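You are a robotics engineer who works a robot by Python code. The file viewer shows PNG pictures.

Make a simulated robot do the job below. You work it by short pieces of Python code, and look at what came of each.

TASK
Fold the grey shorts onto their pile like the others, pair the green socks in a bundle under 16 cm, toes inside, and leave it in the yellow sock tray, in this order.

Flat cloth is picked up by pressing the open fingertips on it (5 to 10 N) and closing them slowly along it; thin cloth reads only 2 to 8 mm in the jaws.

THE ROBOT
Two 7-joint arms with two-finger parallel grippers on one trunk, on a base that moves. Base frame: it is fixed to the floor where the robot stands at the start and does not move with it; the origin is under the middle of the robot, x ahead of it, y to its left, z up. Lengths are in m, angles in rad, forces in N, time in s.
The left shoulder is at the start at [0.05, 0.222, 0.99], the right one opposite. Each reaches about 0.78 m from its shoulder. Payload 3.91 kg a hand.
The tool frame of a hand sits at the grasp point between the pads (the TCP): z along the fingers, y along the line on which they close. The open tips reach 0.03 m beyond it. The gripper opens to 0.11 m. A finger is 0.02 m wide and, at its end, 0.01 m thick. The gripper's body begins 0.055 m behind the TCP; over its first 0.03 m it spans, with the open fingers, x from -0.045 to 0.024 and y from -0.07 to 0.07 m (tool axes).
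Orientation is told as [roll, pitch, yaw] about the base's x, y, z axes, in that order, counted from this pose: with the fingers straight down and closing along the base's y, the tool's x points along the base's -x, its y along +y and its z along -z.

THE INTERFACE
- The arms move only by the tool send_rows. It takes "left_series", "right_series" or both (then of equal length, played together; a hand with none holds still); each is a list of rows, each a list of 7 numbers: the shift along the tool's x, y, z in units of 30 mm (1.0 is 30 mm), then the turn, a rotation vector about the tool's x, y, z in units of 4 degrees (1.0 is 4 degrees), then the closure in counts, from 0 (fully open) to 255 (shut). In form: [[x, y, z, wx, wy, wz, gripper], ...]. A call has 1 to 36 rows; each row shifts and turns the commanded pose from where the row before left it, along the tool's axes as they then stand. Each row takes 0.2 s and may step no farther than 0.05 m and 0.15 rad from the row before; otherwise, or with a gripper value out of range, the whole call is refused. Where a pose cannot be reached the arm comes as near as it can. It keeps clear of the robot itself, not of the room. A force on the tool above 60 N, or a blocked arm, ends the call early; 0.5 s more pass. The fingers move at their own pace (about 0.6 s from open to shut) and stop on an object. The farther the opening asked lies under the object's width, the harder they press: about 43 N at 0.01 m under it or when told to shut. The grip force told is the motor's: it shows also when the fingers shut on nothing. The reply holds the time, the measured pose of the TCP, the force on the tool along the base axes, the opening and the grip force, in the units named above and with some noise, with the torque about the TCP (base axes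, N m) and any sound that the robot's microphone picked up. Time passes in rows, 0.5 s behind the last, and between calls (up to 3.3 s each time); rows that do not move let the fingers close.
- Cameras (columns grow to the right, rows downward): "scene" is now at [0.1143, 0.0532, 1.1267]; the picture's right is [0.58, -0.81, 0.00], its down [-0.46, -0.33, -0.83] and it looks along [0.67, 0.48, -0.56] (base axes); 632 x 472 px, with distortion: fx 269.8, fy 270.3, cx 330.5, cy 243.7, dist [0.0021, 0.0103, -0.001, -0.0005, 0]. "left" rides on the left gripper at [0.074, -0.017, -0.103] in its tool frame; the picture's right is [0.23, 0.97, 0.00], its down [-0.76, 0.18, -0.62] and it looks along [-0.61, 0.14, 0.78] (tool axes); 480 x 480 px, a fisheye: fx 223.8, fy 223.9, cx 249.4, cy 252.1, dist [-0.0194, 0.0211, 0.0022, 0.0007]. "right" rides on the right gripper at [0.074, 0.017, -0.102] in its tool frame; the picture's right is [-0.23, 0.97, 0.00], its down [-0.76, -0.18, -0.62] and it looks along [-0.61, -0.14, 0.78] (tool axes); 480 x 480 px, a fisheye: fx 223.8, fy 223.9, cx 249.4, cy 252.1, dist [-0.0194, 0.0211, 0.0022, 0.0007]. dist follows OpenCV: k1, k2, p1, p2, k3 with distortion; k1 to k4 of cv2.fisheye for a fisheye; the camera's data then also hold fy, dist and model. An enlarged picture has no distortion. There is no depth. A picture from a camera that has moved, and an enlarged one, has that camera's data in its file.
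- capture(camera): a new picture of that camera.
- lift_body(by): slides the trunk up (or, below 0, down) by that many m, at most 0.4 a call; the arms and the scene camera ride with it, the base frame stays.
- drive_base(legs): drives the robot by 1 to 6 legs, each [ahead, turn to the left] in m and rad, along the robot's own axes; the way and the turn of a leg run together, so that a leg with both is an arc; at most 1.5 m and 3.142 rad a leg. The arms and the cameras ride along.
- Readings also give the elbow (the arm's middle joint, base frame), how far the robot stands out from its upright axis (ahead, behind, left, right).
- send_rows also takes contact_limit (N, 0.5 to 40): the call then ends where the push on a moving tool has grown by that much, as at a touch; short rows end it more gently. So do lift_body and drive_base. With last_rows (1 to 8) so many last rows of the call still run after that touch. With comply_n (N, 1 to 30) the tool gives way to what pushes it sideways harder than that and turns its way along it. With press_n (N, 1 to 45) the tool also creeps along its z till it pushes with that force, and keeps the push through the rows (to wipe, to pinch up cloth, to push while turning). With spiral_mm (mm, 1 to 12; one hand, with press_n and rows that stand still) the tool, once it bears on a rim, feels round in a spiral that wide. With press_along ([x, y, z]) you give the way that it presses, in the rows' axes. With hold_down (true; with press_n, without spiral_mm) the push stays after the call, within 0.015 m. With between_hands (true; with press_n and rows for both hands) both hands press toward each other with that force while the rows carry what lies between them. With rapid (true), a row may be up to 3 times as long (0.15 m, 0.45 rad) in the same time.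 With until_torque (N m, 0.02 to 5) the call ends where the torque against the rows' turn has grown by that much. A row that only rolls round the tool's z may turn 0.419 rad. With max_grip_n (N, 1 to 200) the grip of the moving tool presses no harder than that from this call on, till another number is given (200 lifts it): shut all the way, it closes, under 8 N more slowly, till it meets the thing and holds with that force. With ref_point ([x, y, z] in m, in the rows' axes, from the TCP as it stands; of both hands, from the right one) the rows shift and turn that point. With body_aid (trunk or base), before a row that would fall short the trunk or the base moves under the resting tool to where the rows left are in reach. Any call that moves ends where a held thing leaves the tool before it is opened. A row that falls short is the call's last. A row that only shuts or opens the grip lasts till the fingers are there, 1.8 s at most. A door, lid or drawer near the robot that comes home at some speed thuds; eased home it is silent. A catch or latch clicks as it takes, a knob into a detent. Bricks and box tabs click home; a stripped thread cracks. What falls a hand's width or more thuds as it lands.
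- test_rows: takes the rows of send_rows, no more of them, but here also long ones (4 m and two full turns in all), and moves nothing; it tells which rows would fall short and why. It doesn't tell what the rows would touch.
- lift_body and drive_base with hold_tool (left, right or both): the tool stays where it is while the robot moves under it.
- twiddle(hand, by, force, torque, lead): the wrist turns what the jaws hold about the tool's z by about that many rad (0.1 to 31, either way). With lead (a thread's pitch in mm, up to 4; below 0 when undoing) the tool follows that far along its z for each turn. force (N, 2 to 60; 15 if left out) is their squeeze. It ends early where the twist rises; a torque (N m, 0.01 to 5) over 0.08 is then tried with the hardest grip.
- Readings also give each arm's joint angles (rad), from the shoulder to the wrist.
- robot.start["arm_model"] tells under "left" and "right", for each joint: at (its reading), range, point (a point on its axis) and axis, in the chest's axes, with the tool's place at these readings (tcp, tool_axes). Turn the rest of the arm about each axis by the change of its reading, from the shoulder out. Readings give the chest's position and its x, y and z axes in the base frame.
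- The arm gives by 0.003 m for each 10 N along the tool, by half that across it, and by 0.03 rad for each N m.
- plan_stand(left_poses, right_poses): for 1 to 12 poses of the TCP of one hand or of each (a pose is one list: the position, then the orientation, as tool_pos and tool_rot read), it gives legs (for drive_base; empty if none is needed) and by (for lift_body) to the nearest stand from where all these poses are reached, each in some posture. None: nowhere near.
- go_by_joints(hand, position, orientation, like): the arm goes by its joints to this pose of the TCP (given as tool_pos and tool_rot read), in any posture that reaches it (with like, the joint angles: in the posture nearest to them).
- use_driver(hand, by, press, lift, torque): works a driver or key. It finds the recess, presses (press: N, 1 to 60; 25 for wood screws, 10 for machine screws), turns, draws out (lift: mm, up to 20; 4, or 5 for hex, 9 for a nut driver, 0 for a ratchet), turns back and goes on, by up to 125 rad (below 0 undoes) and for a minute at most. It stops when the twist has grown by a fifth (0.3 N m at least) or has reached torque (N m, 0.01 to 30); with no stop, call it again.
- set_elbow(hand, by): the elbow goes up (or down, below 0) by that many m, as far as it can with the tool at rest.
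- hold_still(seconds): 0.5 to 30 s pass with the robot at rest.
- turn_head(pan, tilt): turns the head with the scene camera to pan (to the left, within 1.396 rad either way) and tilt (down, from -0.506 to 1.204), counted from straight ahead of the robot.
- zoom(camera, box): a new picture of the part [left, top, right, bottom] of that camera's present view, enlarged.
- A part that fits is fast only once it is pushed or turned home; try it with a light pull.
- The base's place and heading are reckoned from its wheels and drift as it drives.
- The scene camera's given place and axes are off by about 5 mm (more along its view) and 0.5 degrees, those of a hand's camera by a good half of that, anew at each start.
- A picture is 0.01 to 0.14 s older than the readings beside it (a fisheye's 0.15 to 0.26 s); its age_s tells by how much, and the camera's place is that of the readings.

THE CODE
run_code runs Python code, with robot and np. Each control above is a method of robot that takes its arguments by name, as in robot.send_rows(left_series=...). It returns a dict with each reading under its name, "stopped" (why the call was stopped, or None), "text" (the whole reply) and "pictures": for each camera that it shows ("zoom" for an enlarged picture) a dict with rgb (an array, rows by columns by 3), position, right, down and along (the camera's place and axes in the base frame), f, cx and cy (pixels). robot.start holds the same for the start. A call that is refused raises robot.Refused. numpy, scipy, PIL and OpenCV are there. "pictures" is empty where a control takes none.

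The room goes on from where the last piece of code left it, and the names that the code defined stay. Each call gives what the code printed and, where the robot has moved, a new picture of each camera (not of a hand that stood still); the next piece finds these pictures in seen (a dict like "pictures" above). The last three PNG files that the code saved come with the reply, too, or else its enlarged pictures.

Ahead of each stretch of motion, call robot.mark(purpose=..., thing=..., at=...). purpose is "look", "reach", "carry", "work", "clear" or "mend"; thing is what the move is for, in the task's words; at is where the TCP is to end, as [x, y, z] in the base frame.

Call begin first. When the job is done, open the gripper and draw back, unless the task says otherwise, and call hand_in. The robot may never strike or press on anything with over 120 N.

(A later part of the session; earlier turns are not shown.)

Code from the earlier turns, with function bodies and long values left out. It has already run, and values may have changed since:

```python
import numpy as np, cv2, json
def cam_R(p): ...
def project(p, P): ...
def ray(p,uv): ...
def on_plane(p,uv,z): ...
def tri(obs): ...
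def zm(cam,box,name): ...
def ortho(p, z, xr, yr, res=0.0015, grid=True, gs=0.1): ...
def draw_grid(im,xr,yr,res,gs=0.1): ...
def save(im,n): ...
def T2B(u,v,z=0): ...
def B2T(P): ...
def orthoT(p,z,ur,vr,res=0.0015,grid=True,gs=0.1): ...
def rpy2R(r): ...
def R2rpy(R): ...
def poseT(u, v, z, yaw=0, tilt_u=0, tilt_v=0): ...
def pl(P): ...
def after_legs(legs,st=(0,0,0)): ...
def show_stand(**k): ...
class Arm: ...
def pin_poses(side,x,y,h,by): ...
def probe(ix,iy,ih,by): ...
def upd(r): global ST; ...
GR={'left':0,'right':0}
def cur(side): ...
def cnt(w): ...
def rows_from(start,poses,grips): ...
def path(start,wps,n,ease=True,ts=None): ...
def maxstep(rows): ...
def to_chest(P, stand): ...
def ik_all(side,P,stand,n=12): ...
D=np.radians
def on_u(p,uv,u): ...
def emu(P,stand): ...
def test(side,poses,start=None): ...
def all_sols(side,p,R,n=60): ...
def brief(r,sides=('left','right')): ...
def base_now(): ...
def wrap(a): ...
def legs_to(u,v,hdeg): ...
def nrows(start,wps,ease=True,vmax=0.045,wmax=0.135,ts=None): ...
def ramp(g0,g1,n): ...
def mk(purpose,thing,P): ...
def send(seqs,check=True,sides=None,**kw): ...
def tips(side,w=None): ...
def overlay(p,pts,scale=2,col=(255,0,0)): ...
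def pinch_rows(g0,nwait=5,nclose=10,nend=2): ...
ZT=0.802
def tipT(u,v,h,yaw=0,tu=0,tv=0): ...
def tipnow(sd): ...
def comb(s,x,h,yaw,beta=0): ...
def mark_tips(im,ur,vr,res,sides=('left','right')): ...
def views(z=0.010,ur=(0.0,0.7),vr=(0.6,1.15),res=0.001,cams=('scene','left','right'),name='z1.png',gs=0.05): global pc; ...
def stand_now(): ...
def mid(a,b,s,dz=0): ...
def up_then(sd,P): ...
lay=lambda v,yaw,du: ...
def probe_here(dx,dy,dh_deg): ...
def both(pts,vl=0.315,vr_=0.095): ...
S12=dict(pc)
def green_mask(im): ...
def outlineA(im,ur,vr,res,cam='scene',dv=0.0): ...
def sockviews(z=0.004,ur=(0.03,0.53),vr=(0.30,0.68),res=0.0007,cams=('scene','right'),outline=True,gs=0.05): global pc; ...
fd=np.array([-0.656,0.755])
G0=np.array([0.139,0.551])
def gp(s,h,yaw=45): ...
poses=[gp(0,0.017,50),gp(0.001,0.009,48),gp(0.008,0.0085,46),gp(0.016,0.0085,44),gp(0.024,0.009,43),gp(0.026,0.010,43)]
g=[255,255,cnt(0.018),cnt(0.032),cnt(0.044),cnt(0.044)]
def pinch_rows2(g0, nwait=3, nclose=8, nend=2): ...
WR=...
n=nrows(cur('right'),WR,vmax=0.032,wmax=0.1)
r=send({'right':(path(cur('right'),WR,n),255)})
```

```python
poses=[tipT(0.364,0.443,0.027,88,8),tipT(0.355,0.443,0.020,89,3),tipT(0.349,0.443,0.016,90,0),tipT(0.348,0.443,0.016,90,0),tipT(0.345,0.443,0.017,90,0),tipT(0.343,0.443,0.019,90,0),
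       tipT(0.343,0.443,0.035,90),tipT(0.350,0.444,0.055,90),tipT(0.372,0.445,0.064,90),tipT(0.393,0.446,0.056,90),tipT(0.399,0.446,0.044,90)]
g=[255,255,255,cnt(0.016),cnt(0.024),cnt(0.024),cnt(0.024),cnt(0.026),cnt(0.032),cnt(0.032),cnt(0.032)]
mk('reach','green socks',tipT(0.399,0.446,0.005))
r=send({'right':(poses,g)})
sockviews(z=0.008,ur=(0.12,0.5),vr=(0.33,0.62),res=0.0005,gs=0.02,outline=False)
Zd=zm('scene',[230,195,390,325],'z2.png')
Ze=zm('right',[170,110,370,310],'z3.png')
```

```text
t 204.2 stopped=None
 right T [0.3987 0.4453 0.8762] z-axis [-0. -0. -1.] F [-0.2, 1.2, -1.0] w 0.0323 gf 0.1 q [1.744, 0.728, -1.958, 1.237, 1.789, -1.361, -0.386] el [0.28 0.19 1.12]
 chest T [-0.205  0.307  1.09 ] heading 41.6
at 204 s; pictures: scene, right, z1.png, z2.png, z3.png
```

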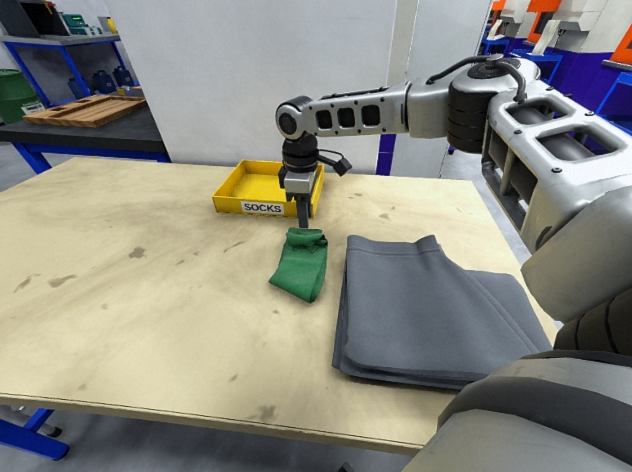

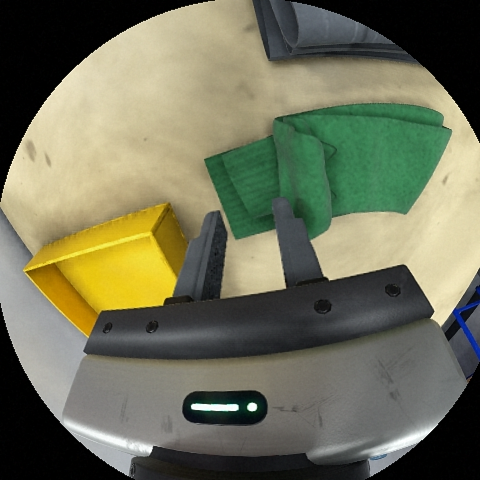

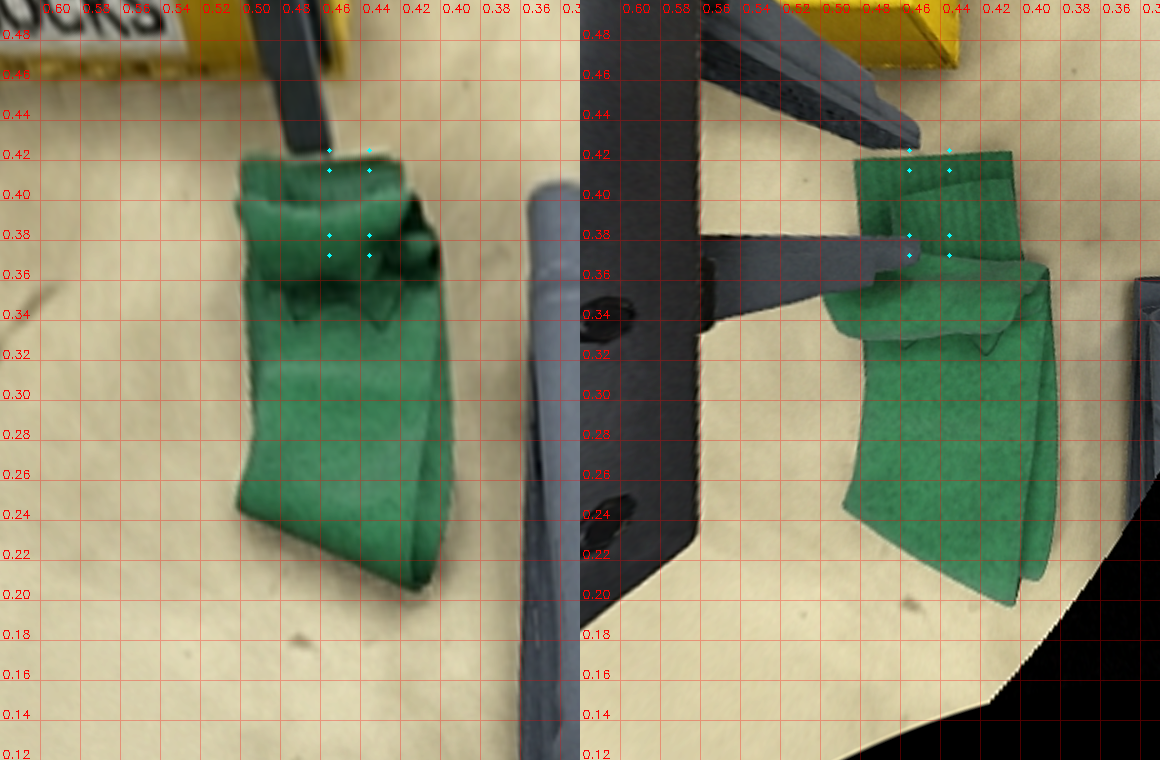

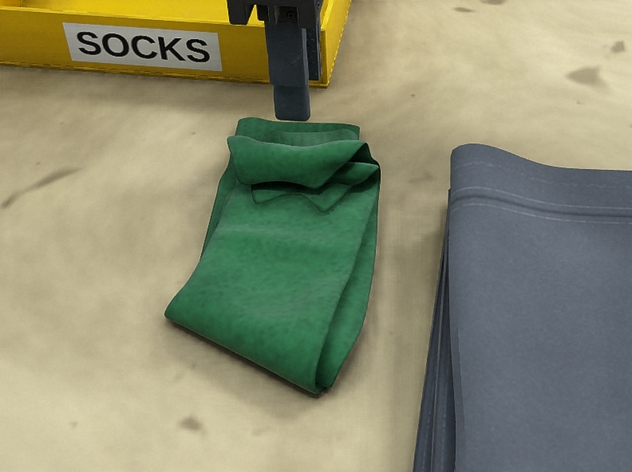

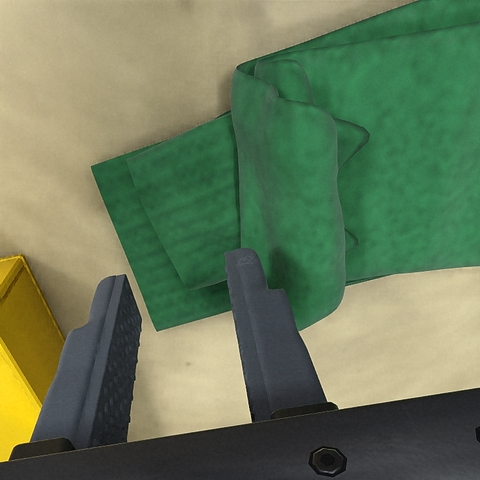

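```python
WR=[tipT(0.401,0.441,0.011,91)]
r=send({'right':(path(cur('right'),WR,3),cnt(0.029))})
r=upd(robot.send_rows(right_series=pinch_rows2(cnt(0.029),nwait=4,nclose=6,nend=2),press_n=7)); GR['right']=255; brief(r,('right',)); print(tipnow('right'))
sockviews(z=0.008,ur=(0.12,0.5),vr=(0.33,0.62),res=0.0005,gs=0.02,outline=False)
Ze=zm('right',[170,120,350,300],'z3.png')
```

```text
t 205.3 stopped=None
 right T [0.4014 0.4417 0.8431] z-axis [ 0.  0. -1.] F [-0.3, 1.6, 0.8] w 0.0294 gf 0.1 q [1.676, 0.73, -1.96, 1.227, 1.754, -1.299, -0.403] el [0.28 0.19 1.11]
 chest T [-0.205  0.307  1.09 ] heading 41.6
t 208.2 stopped=None
 right T [0.4007 0.4421 0.8345] z-axis [ 0.01  0.01 -1.  ] F [-0.3, 1.7, 6.8] w 0.0019 gf 26.7 q [1.655, 0.73, -1.957, 1.225, 1.744, -1.276, -0.403] el [0.28 0.19 1.1 ]
 chest T [-0.206  0.307  1.09 ] heading 41.6
[0.40095264 0.44226712 0.00250147]
at 208 s; pictures: scene, right, z1.png, z3.png
```

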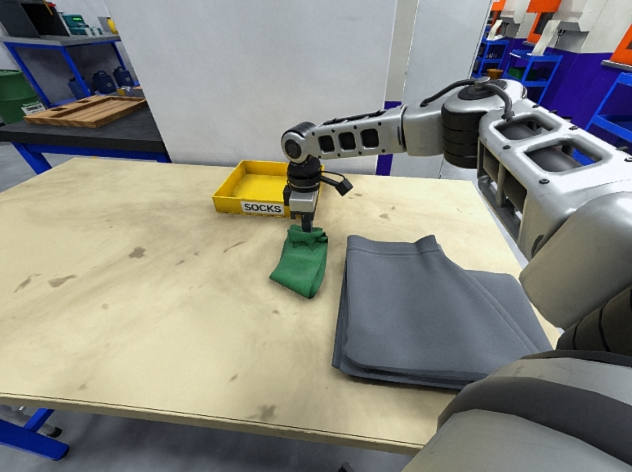

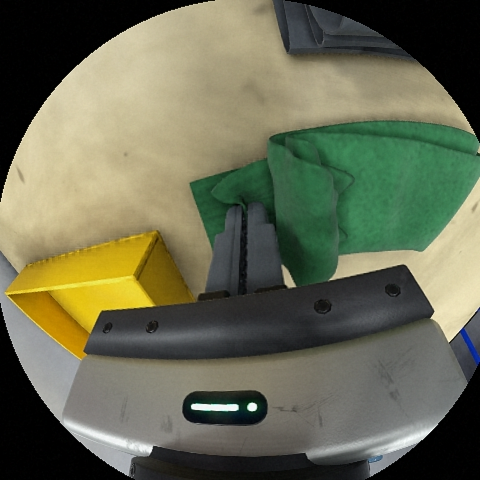

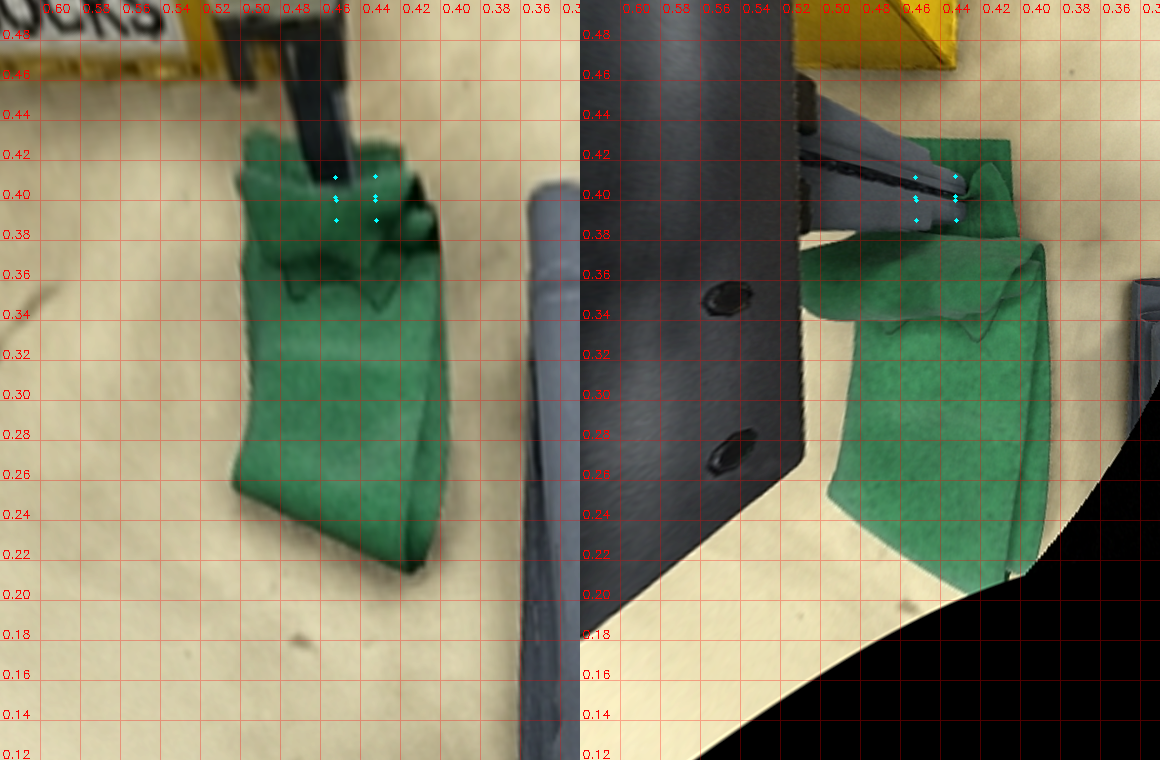

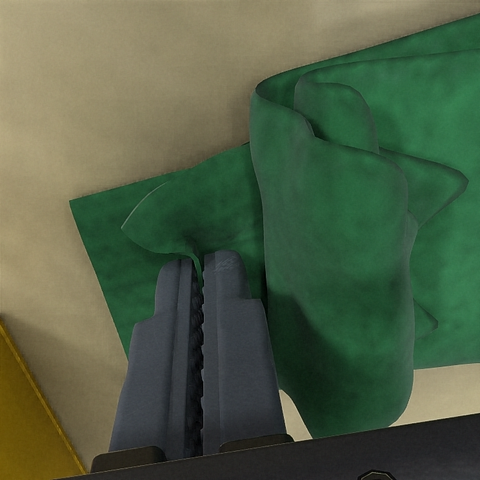

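```python
mk('mend','green socks',tipT(0.405,0.442,0.003))
poses=[tipT(0.4015,0.442,0.007,91,-1.5),tipT(0.403,0.442,0.008,91,-3),tipT(0.4045,0.442,0.008,91,-3.5),tipT(0.4045,0.442,0.007,91,-3.5)]
r=send({'right':(poses,[255,cnt(0.02),cnt(0.034),cnt(0.034)])})
r=upd(robot.send_rows(right_series=[[0,0,0,0,0,0,cnt(0.034)]]*5,press_n=9)); brief(r,('right',)); print(tipnow('right'),r['right_wrist_torque'],r.get('right_mean force'))
Ze=zm('right',[170,120,350,300],'z3.png')
sockviews(z=0.003,ur=(0.3,0.5),vr=(0.36,0.54),res=0.0003,gs=0.02,outline=False,cams=('right',))
```

```text
t 209.3 stopped=None
 right T [0.4076 0.4417 0.8352] z-axis [-0.06 -0.01 -1.  ] F [-0.4, 0.2, 0.3] w 0.0344 gf 0.4 q [1.628, 0.695, -1.927, 1.105, 1.812, -1.342, -0.497] el [0.28 0.2  1.1 ]
 chest T [-0.205  0.307  1.09 ] heading 41.6
t 210.5 stopped=None
 right T [0.4073 0.4419 0.8334] z-axis [-0.06 -0.01 -1.  ] F [0.0, -2.2, 9.1] w 0.0344 gf 0.0 q [1.621, 0.693, -1.923, 1.103, 1.808, -1.337, -0.497] el [0.28 0.2  1.1 ]
 chest T [-0.206  0.307  1.09 ] heading 41.6
[0.40549826 0.44171592 0.00145257] [0.08, -0.08, -0.05] [0.13, -1.46, 7.33]
at 211 s; pictures: scene, right, z3.png, z1.png
```

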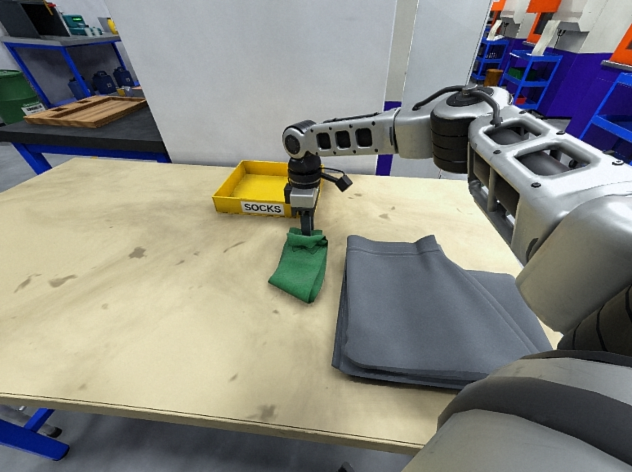

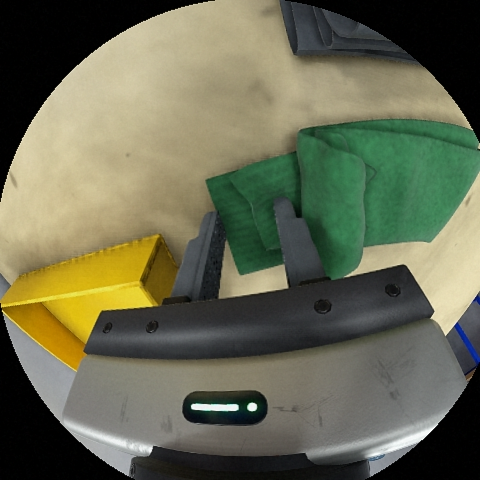

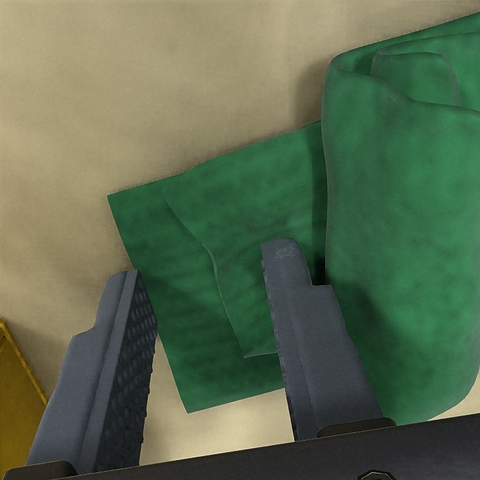

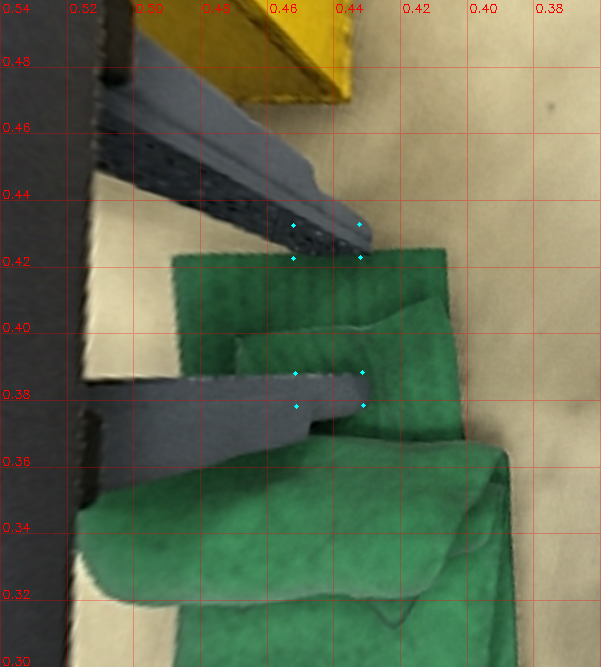

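```python
t0=tipnow('right')
ws=[0.030,0.026,0.022,0.018,0.014,0.010,0.006,0.0,0.0,0.0]
tl_=[-4.2,-4.7,-5.2,-5.9,-6.6,-7.4,-8,-8,-8,-8]
poses=[tipT(t0[0]-0.0004*(i+1),t0[1],t0[2],91,a) for i,a in enumerate(tl_)]
r=send({'right':(poses,[cnt(w) for w in ws])},press_n=9)
print(tipnow('right'))
Ze=zm('right',[170,120,350,300],'z3.png')
sockviews(z=0.003,ur=(0.3,0.5),vr=(0.36,0.54),res=0.0003,gs=0.02,outline=False,cams=('right',))
```

```text
t 212.9 stopped=None
 right T [0.4066 0.4419 0.8331] z-axis [-0.14  0.   -0.99] F [0.7, 2.1, 9.1] w 0.0021 gf 39.1 q [1.59, 0.67, -1.888, 1.011, 1.878, -1.393, -0.571] el [0.28 0.21 1.09]
 chest T [-0.206  0.307  1.09 ] heading 41.6
[0.40235578 0.44202721 0.00140658]
at 213 s; pictures: scene, right, z3.png, z1.png
```

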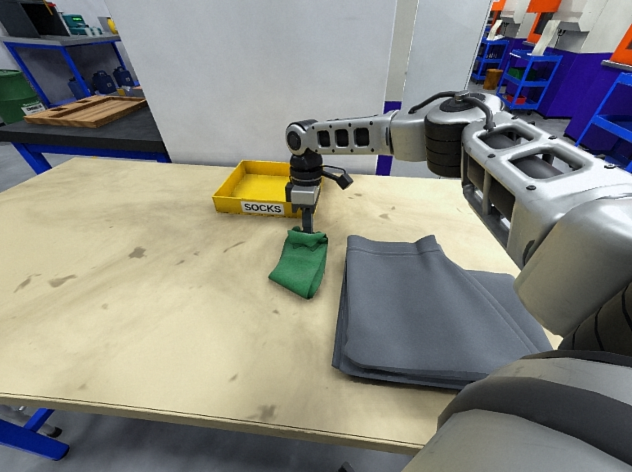

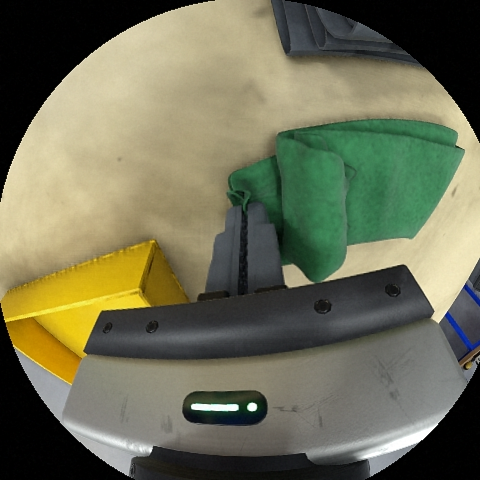

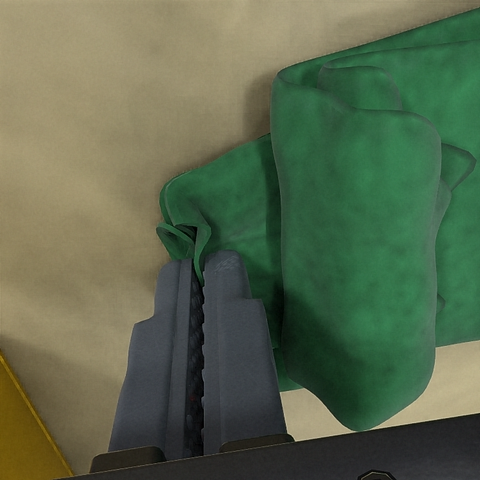

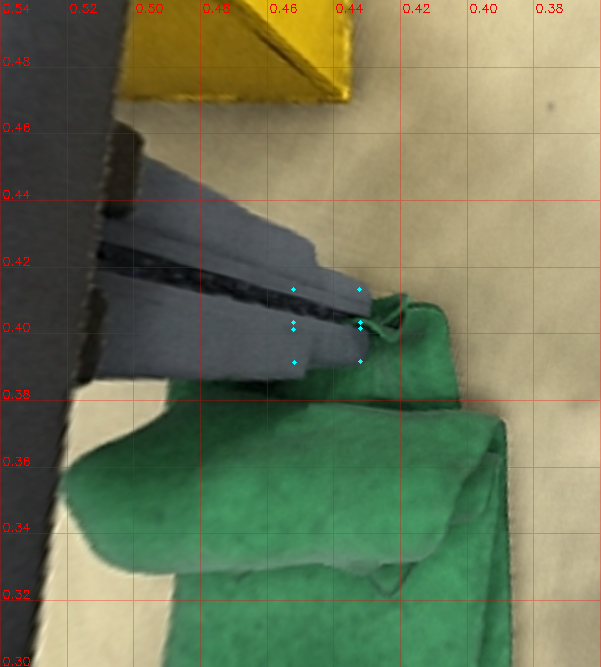

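```python
WR=[tipT(0.390,0.442,0.04,91,-3),tipT(0.357,0.441,0.076,91,6),tipT(0.315,0.440,0.087,91,15)]
mk('work','green socks',tipT(0.25,0.438,0.04))
r=send({'right':(path(cur('right'),WR,10),255)})
sockviews(z=0.008,ur=(0.12,0.5),vr=(0.33,0.62),res=0.0005,gs=0.02,outline=False)
Zd=zm('scene',[230,195,390,325],'z2.png')
Ze=zm('right',[150,90,350,290],'z3.png')
```

```text
t 215.2 stopped=None
 right T [0.3058 0.4391 0.9128] z-axis [ 0.26 -0.   -0.97] F [-0.3, 3.3, 0.3] w 0.0021 gf 39.0 q [1.908, 0.826, -1.979, 1.852, 1.489, -1.4, 0.147] el [0.27 0.16 1.15]
 chest T [-0.205  0.307  1.089] heading 41.6
at 215 s; pictures: scene, right, z1.png, z2.png, z3.png
```

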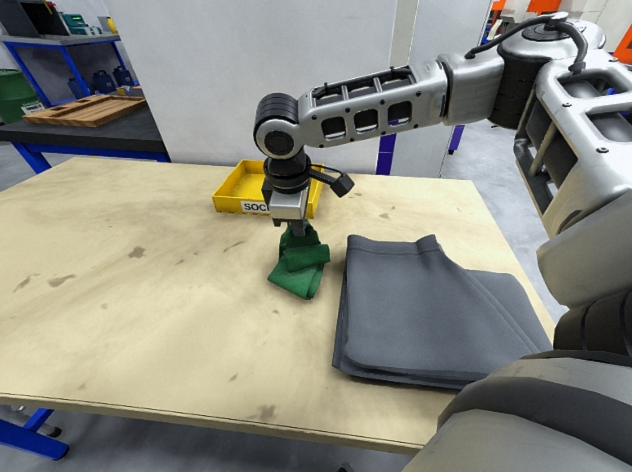

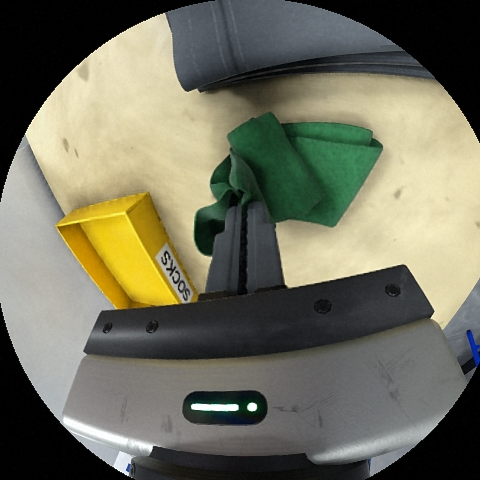

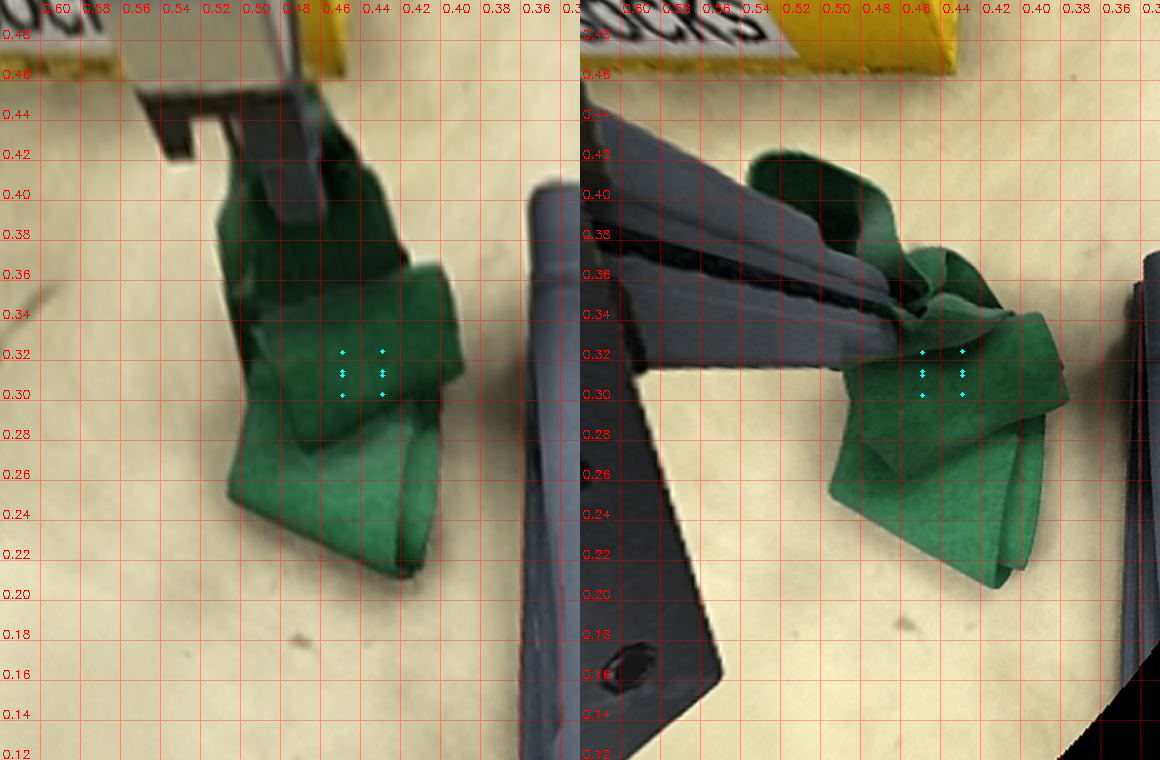

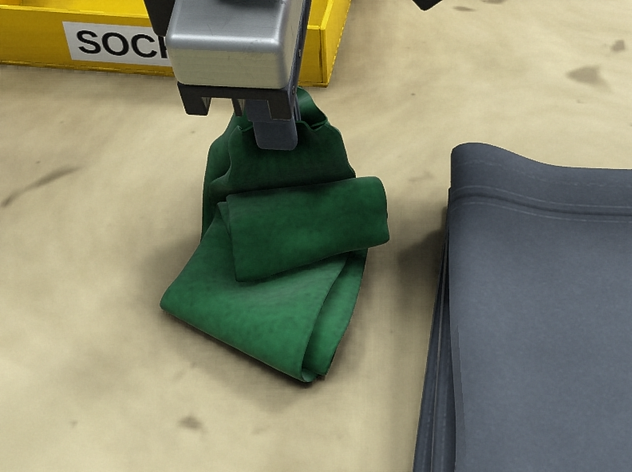

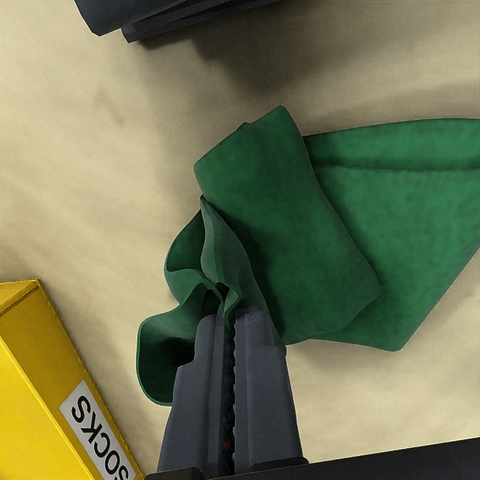

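```python
WR=[tipT(0.280,0.439,0.073,92,26),tipT(0.255,0.438,0.047,94,36)]
r=send({'right':(path(cur('right'),WR,7),255)})
sockviews(z=0.015,ur=(0.12,0.5),vr=(0.33,0.62),res=0.0005,gs=0.02,outline=False,cams=('scene','right','left'))
Zd=zm('scene',[230,205,390,335],'z2.png')
Ze=zm('right',[130,90,350,310],'z3.png')
```

```text
t 217.2 stopped=None
 right T [0.2378 0.4379 0.8737] z-axis [ 0.59  0.   -0.81] F [-0.1, 2.3, -0.9] w 0.0021 gf 39.3 q [1.855, 0.616, -2.119, 2.176, 1.065, -1.552, 0.7] el [0.27 0.22 1.15]
 chest T [-0.205  0.307  1.089] heading 41.6
at 217 s; pictures: scene, right, z1.png, z2.png, z3.png
```

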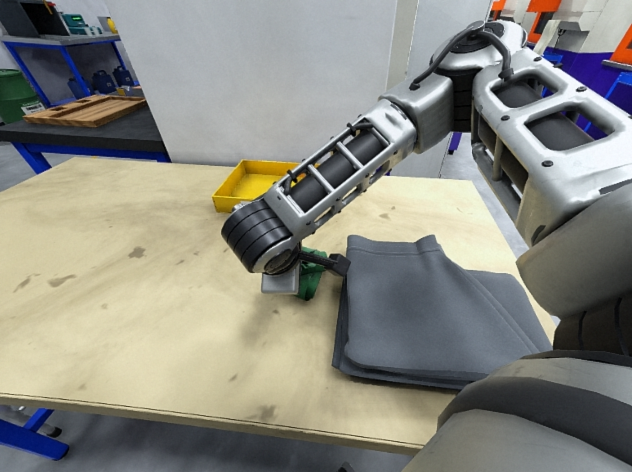

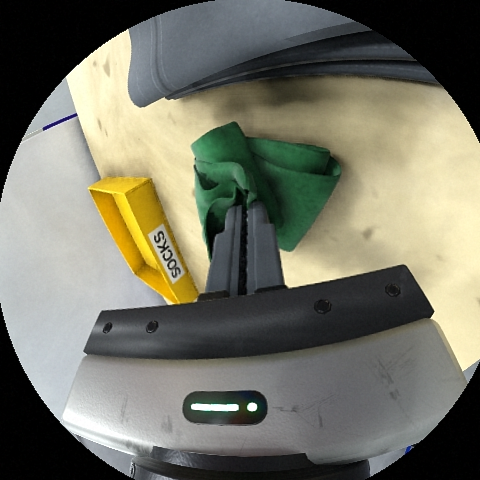

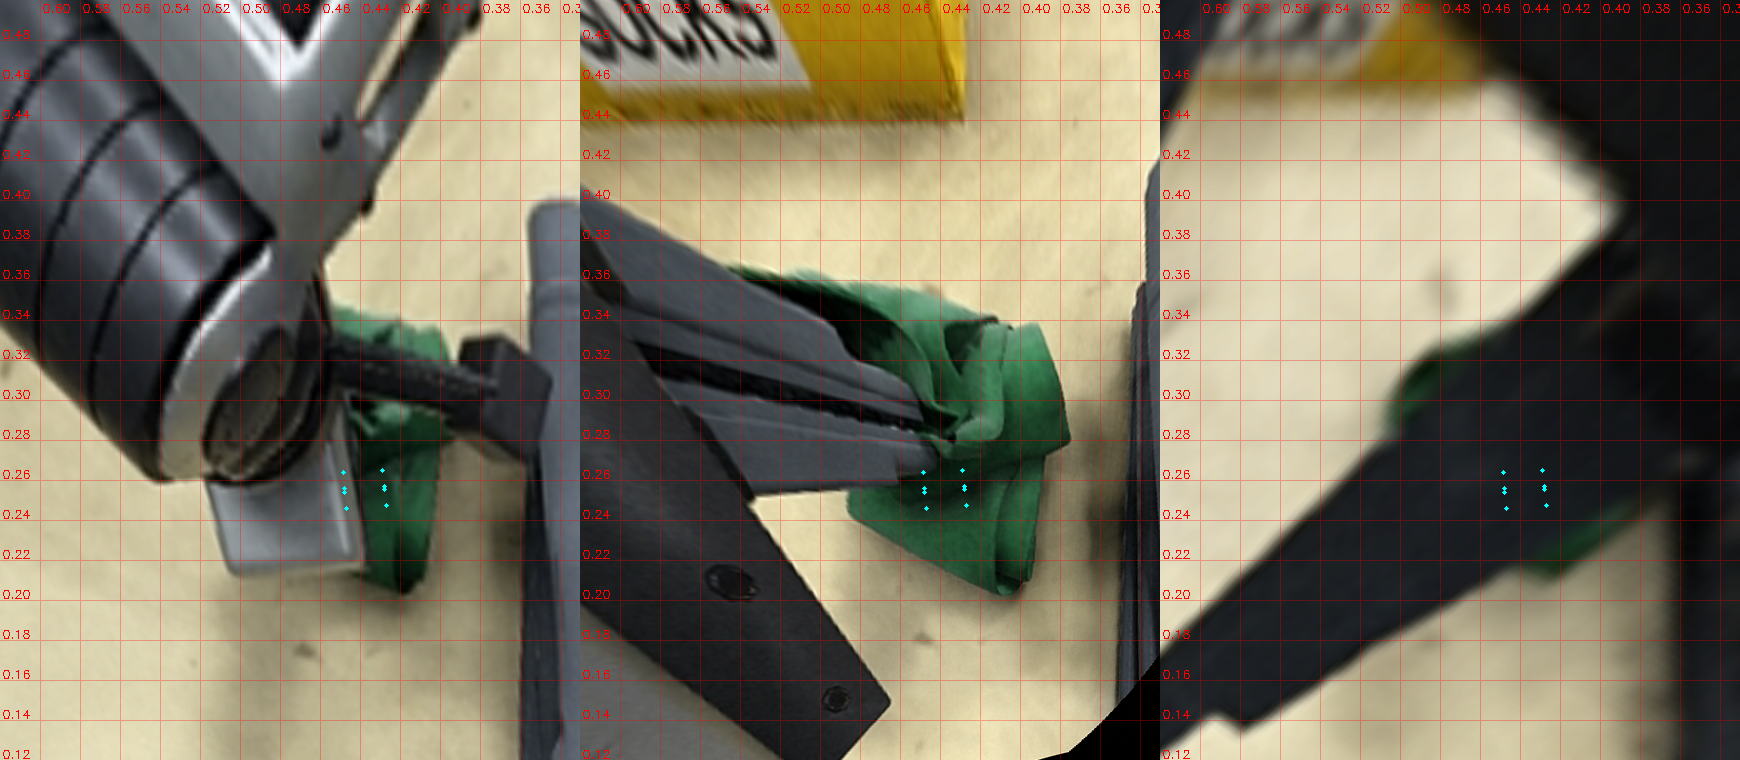

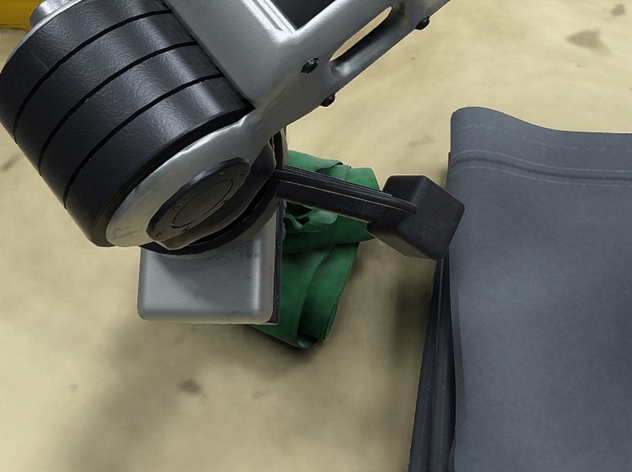

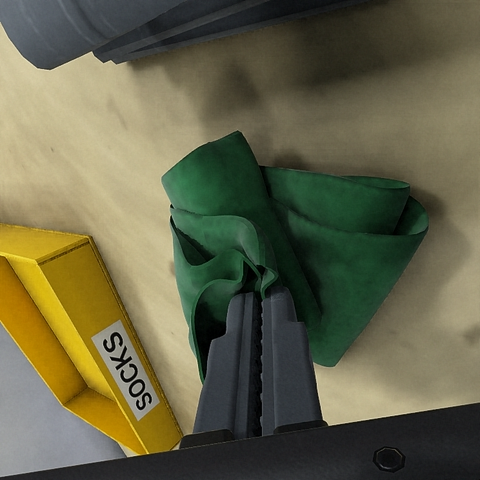

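```python
poses=[tipT(0.249,0.435,0.041,94,36),tipT(0.242,0.432,0.033,94,36),tipT(0.237,0.430,0.026,94,36),tipT(0.236,0.430,0.023,94,36),
       tipT(0.234,0.430,0.024,94,35),tipT(0.229,0.430,0.026,94,33),tipT(0.218,0.430,0.028,94,29),tipT(0.206,0.430,0.032,94,25),tipT(0.198,0.430,0.045,92,20)]
g=[255]*4+[cnt(0.014),cnt(0.02),cnt(0.02),cnt(0.02),cnt(0.02)]
W2=[tipT(0.215,0.433,0.085,70,12),tipT(0.25,0.435,0.10,40,8)]
p2=path(poses[-1],W2,9,ease=False)
mk('clear','green socks',W2[-1])
r=send({'right':(poses+p2,g+ramp(cnt(0.02),0,9))})
sockviews(z=0.018,ur=(0.12,0.42),vr=(0.30,0.58),res=0.0005,gs=0.02,outline=False,cams=('scene','right'))
Zd=zm('scene',[240,225,360,315],'z2.png')
Ze=zm('right',[150,90,350,290],'z3.png')
```

```text
t 221.2 stopped=None
 right T [0.2463 0.4349 0.9306] z-axis [ 0.13  0.   -0.99] F [-0.6, 2.2, 0.0] w 0.1100 gf 0.1 q [1.897, 0.845, -1.869, 1.976, 1.62, -1.471, 1.131] el [0.27 0.15 1.15]
 chest T [-0.205  0.307  1.09 ] heading 41.6
at 221 s; pictures: scene, right, z1.png, z2.png, z3.png
```

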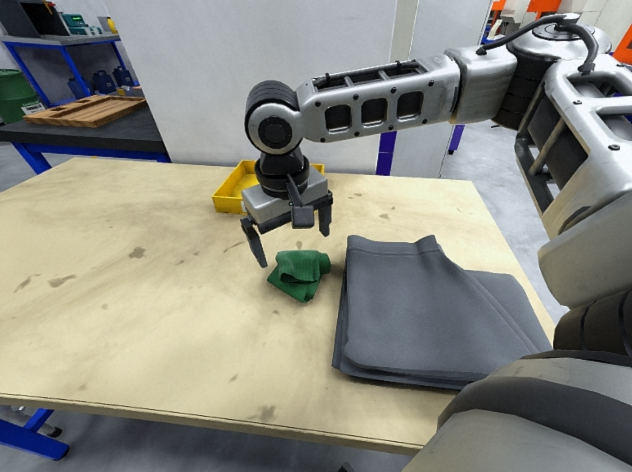

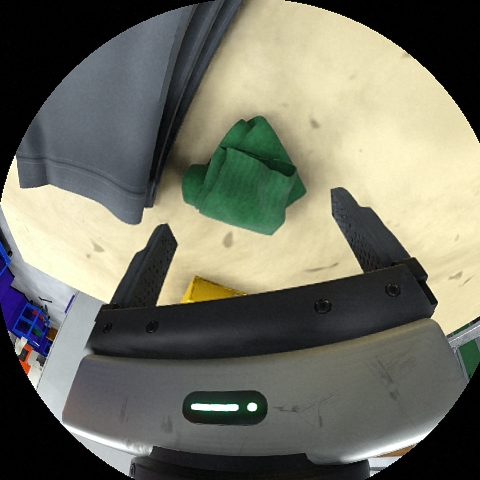

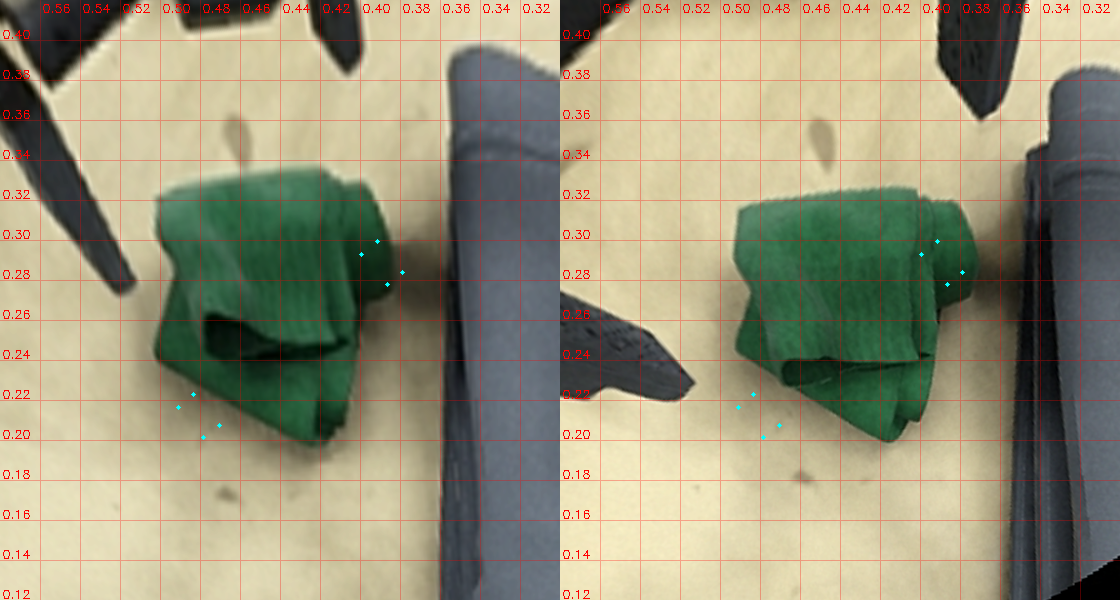

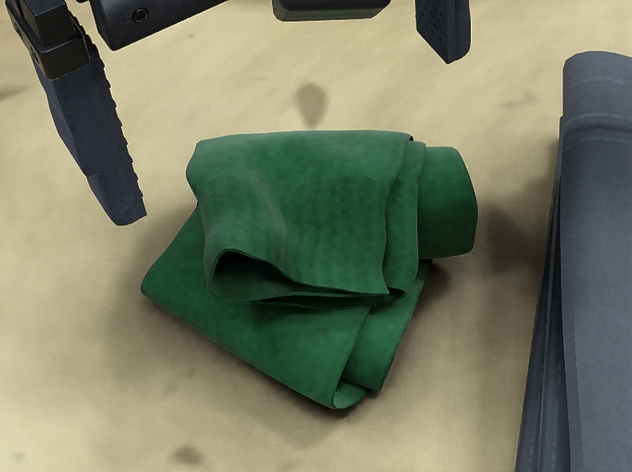

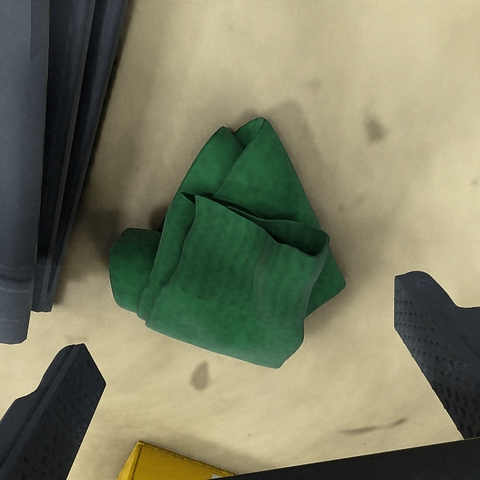

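```python
def tiltT(u,v,h,yaw,beta): return tipT(u,v,h,yaw,beta*np.cos(D(yaw)),beta*np.sin(D(yaw)))
WR=[tiltT(0.255,0.44,0.08,8,12),tiltT(0.258,0.441,0.052,-10,14)]
mk('reach','green socks',tiltT(0.262,0.441,0.003,-10,14))
n=nrows(cur('right'),WR); print(n)
r=send({'right':(path(cur('right'),WR,n),0)})
sockviews(z=0.006,ur=(0.12,0.42),vr=(0.30,0.58),res=0.0005,gs=0.02,outline=False,cams=('scene','right'))
save(orthoT(S12['scene'],ZT+0.0,(0.4,0.8),(0.38,0.8),0.0007,gs=0.05),'z2.png')
```

```text
9
t 223.3 stopped=None
 right T [0.2505 0.442  0.8832] z-axis [ 0.24 -0.04 -0.97] F [-0.8, 1.8, -0.8] w 0.1100 gf 0.1 q [1.812, 0.761, -1.936, 1.969, 1.442, -1.449, 2.105] el [0.27 0.18 1.14]
 chest T [-0.205  0.307  1.089] heading 41.6
at 223 s; pictures: scene, right, z1.png, z2.png
```

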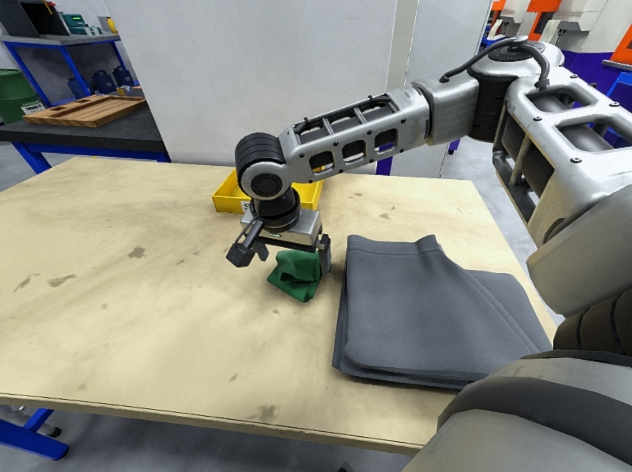

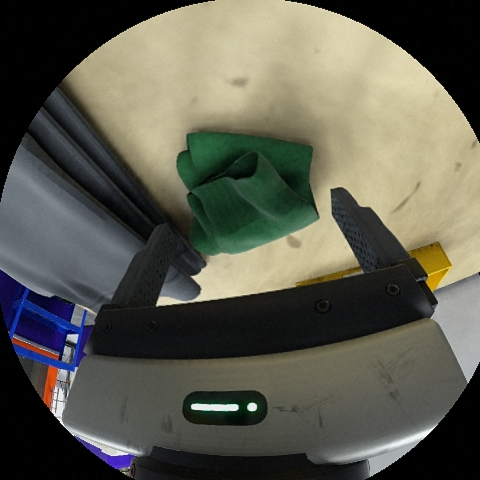

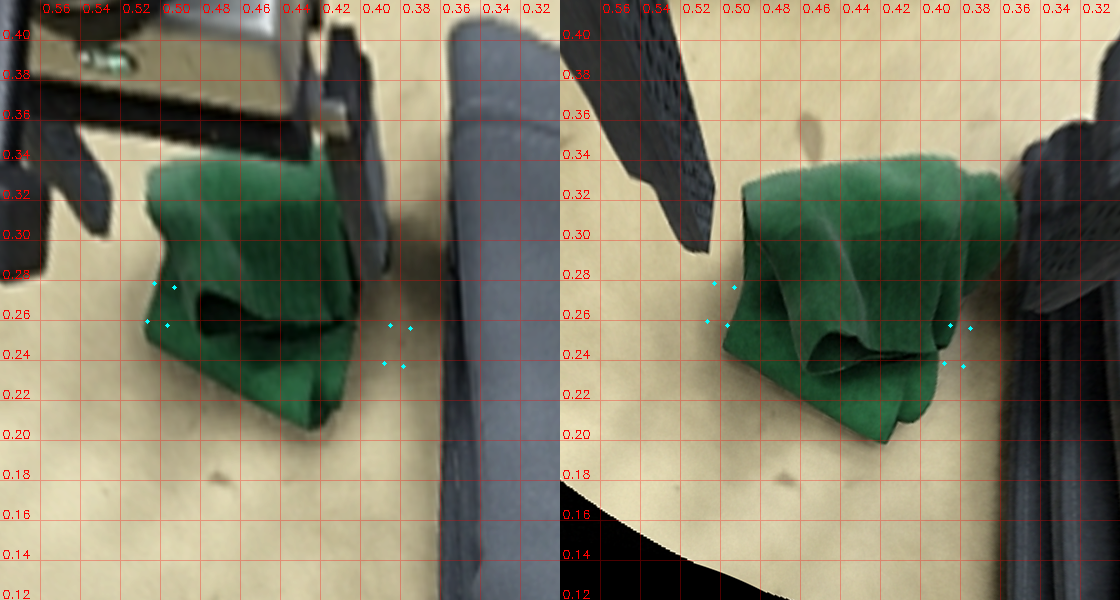

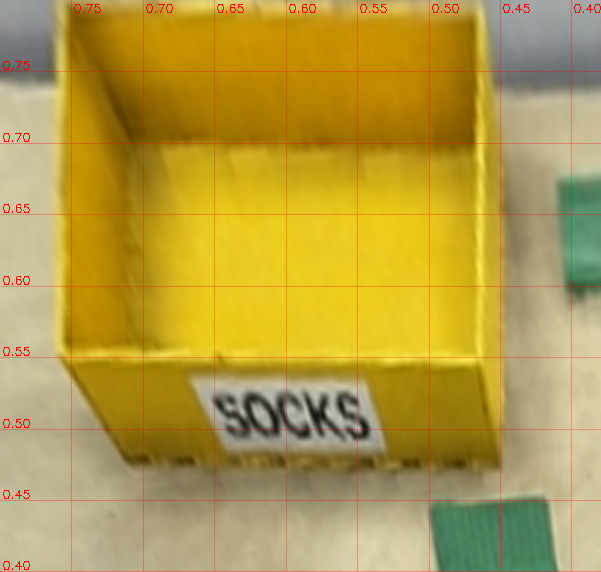

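```python
WR=[tiltT(0.264,0.441,0.003,-10,14)]
r=send({'right':(path(cur('right'),WR,5),0)}); print(tipnow('right'))
rows=pinch_rows2(0,nwait=0,nclose=10,nend=3)
r=upd(robot.send_rows(right_series=rows,max_grip_n=8)); GR['right']=255; brief(r,('right',))
sockviews(z=0.015,ur=(0.12,0.42),vr=(0.30,0.58),res=0.0005,gs=0.02,outline=False,cams=('scene','right'))
Zd=zm('scene',[240,225,360,315],'z2.png')
Ze=zm('right',[150,110,350,310],'z3.png')
```

```text
t 224.7 stopped=None
 right T [0.2571 0.4429 0.8342] z-axis [ 0.24 -0.04 -0.97] F [0.4, 2.1, -0.8] w 0.1100 gf 0.0 q [1.728, 0.737, -2.005, 1.922, 1.347, -1.347, 2.121] el [0.28 0.19 1.12]
 chest T [-0.205  0.307  1.089] heading 41.6
[0.26425984 0.44152511 0.0031033 ]
t 236.7 stopped=None
 right T [0.2569 0.443  0.8354] z-axis [ 0.24 -0.05 -0.97] F [0.2, 1.6, 2.1] w 0.0244 gf 4.7 q [1.726, 0.738, -2.0, 1.92, 1.353, -1.354, 2.122] el [0.28 0.19 1.12]
 chest T [-0.205  0.307  1.089] heading 41.6
at 237 s; pictures: scene, right, z1.png, z2.png, z3.png
```

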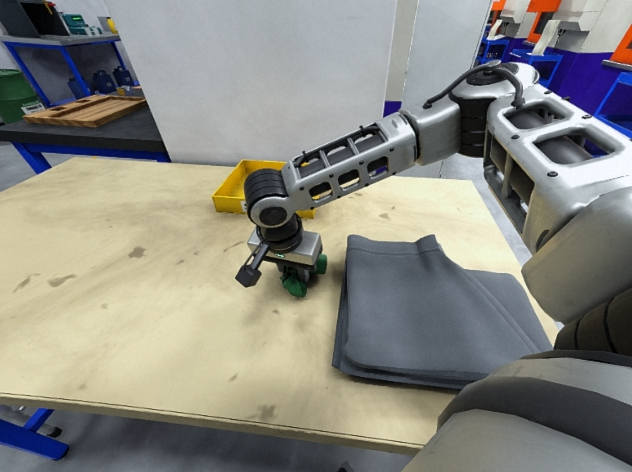

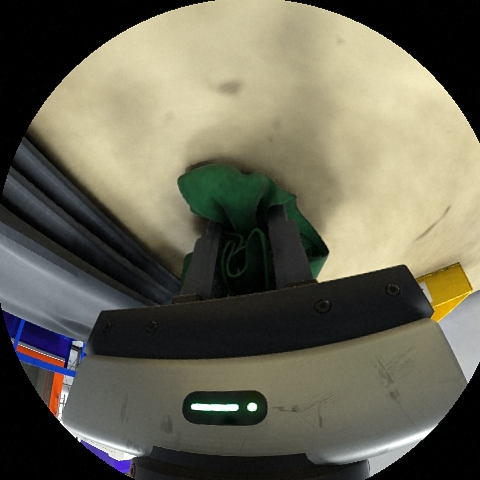

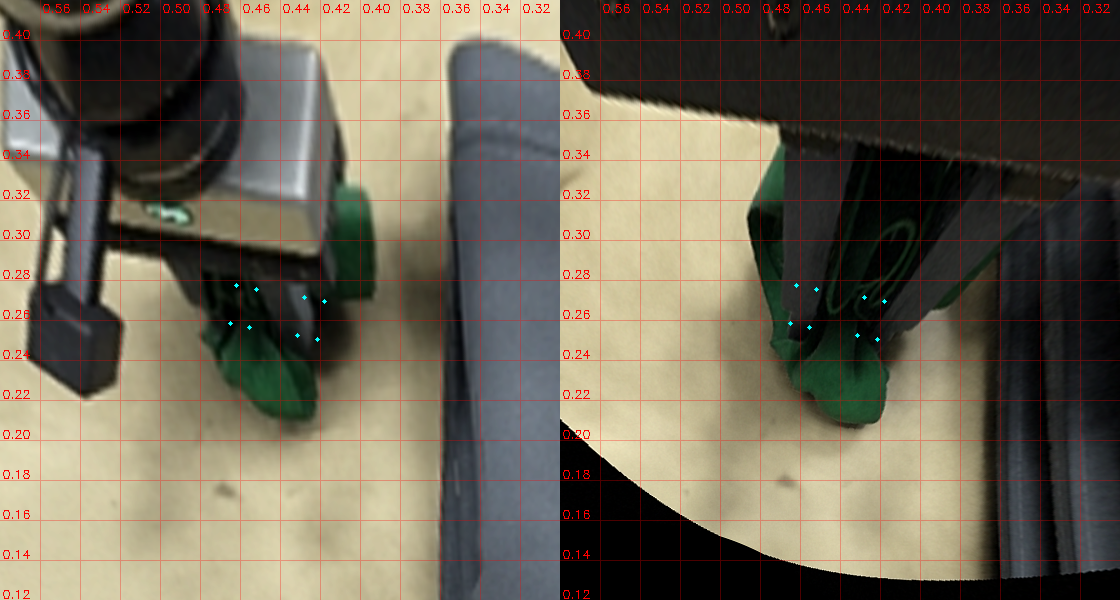

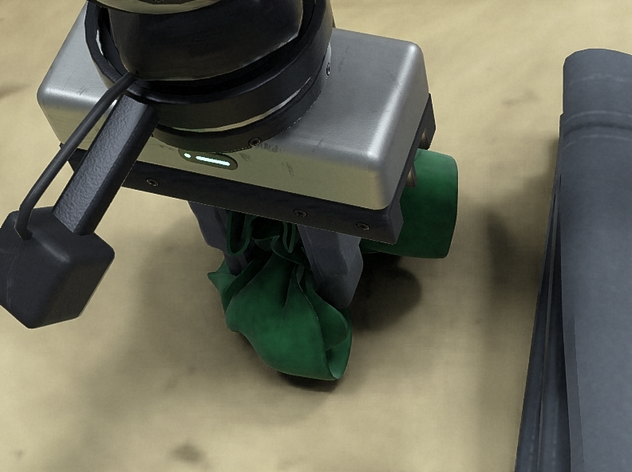

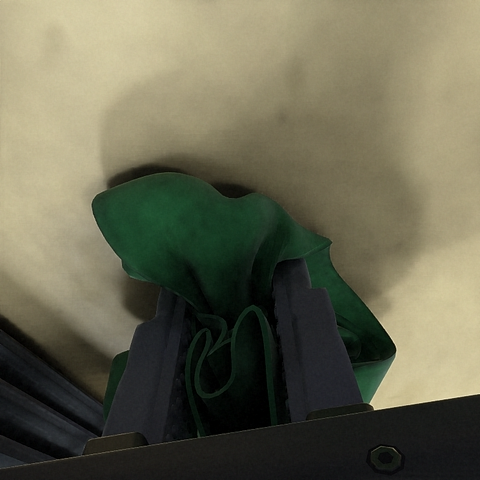

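```python
mk('carry','green socks bundle',tiltT(0.56,0.555,0.012,28,14))
WR=[tiltT(0.266,0.442,0.04,-10,14),tiltT(0.285,0.45,0.095,-6,14)]
r=send({'right':(path(cur('right'),WR,7),255)})
Zd=zm('scene',[220,180,380,300],'z2.png')
```

```text
t 238.5 stopped=None
 right T [0.2778 0.4507 0.9253] z-axis [ 0.24 -0.03 -0.97] F [-0.2, 1.9, -0.3] w 0.0212 gf 4.8 q [1.892, 0.771, -1.908, 1.876, 1.524, -1.482, 1.913] el [0.27 0.17 1.16]
 chest T [-0.205  0.307  1.089] heading 41.6
at 239 s; pictures: scene, right, z2.png
```

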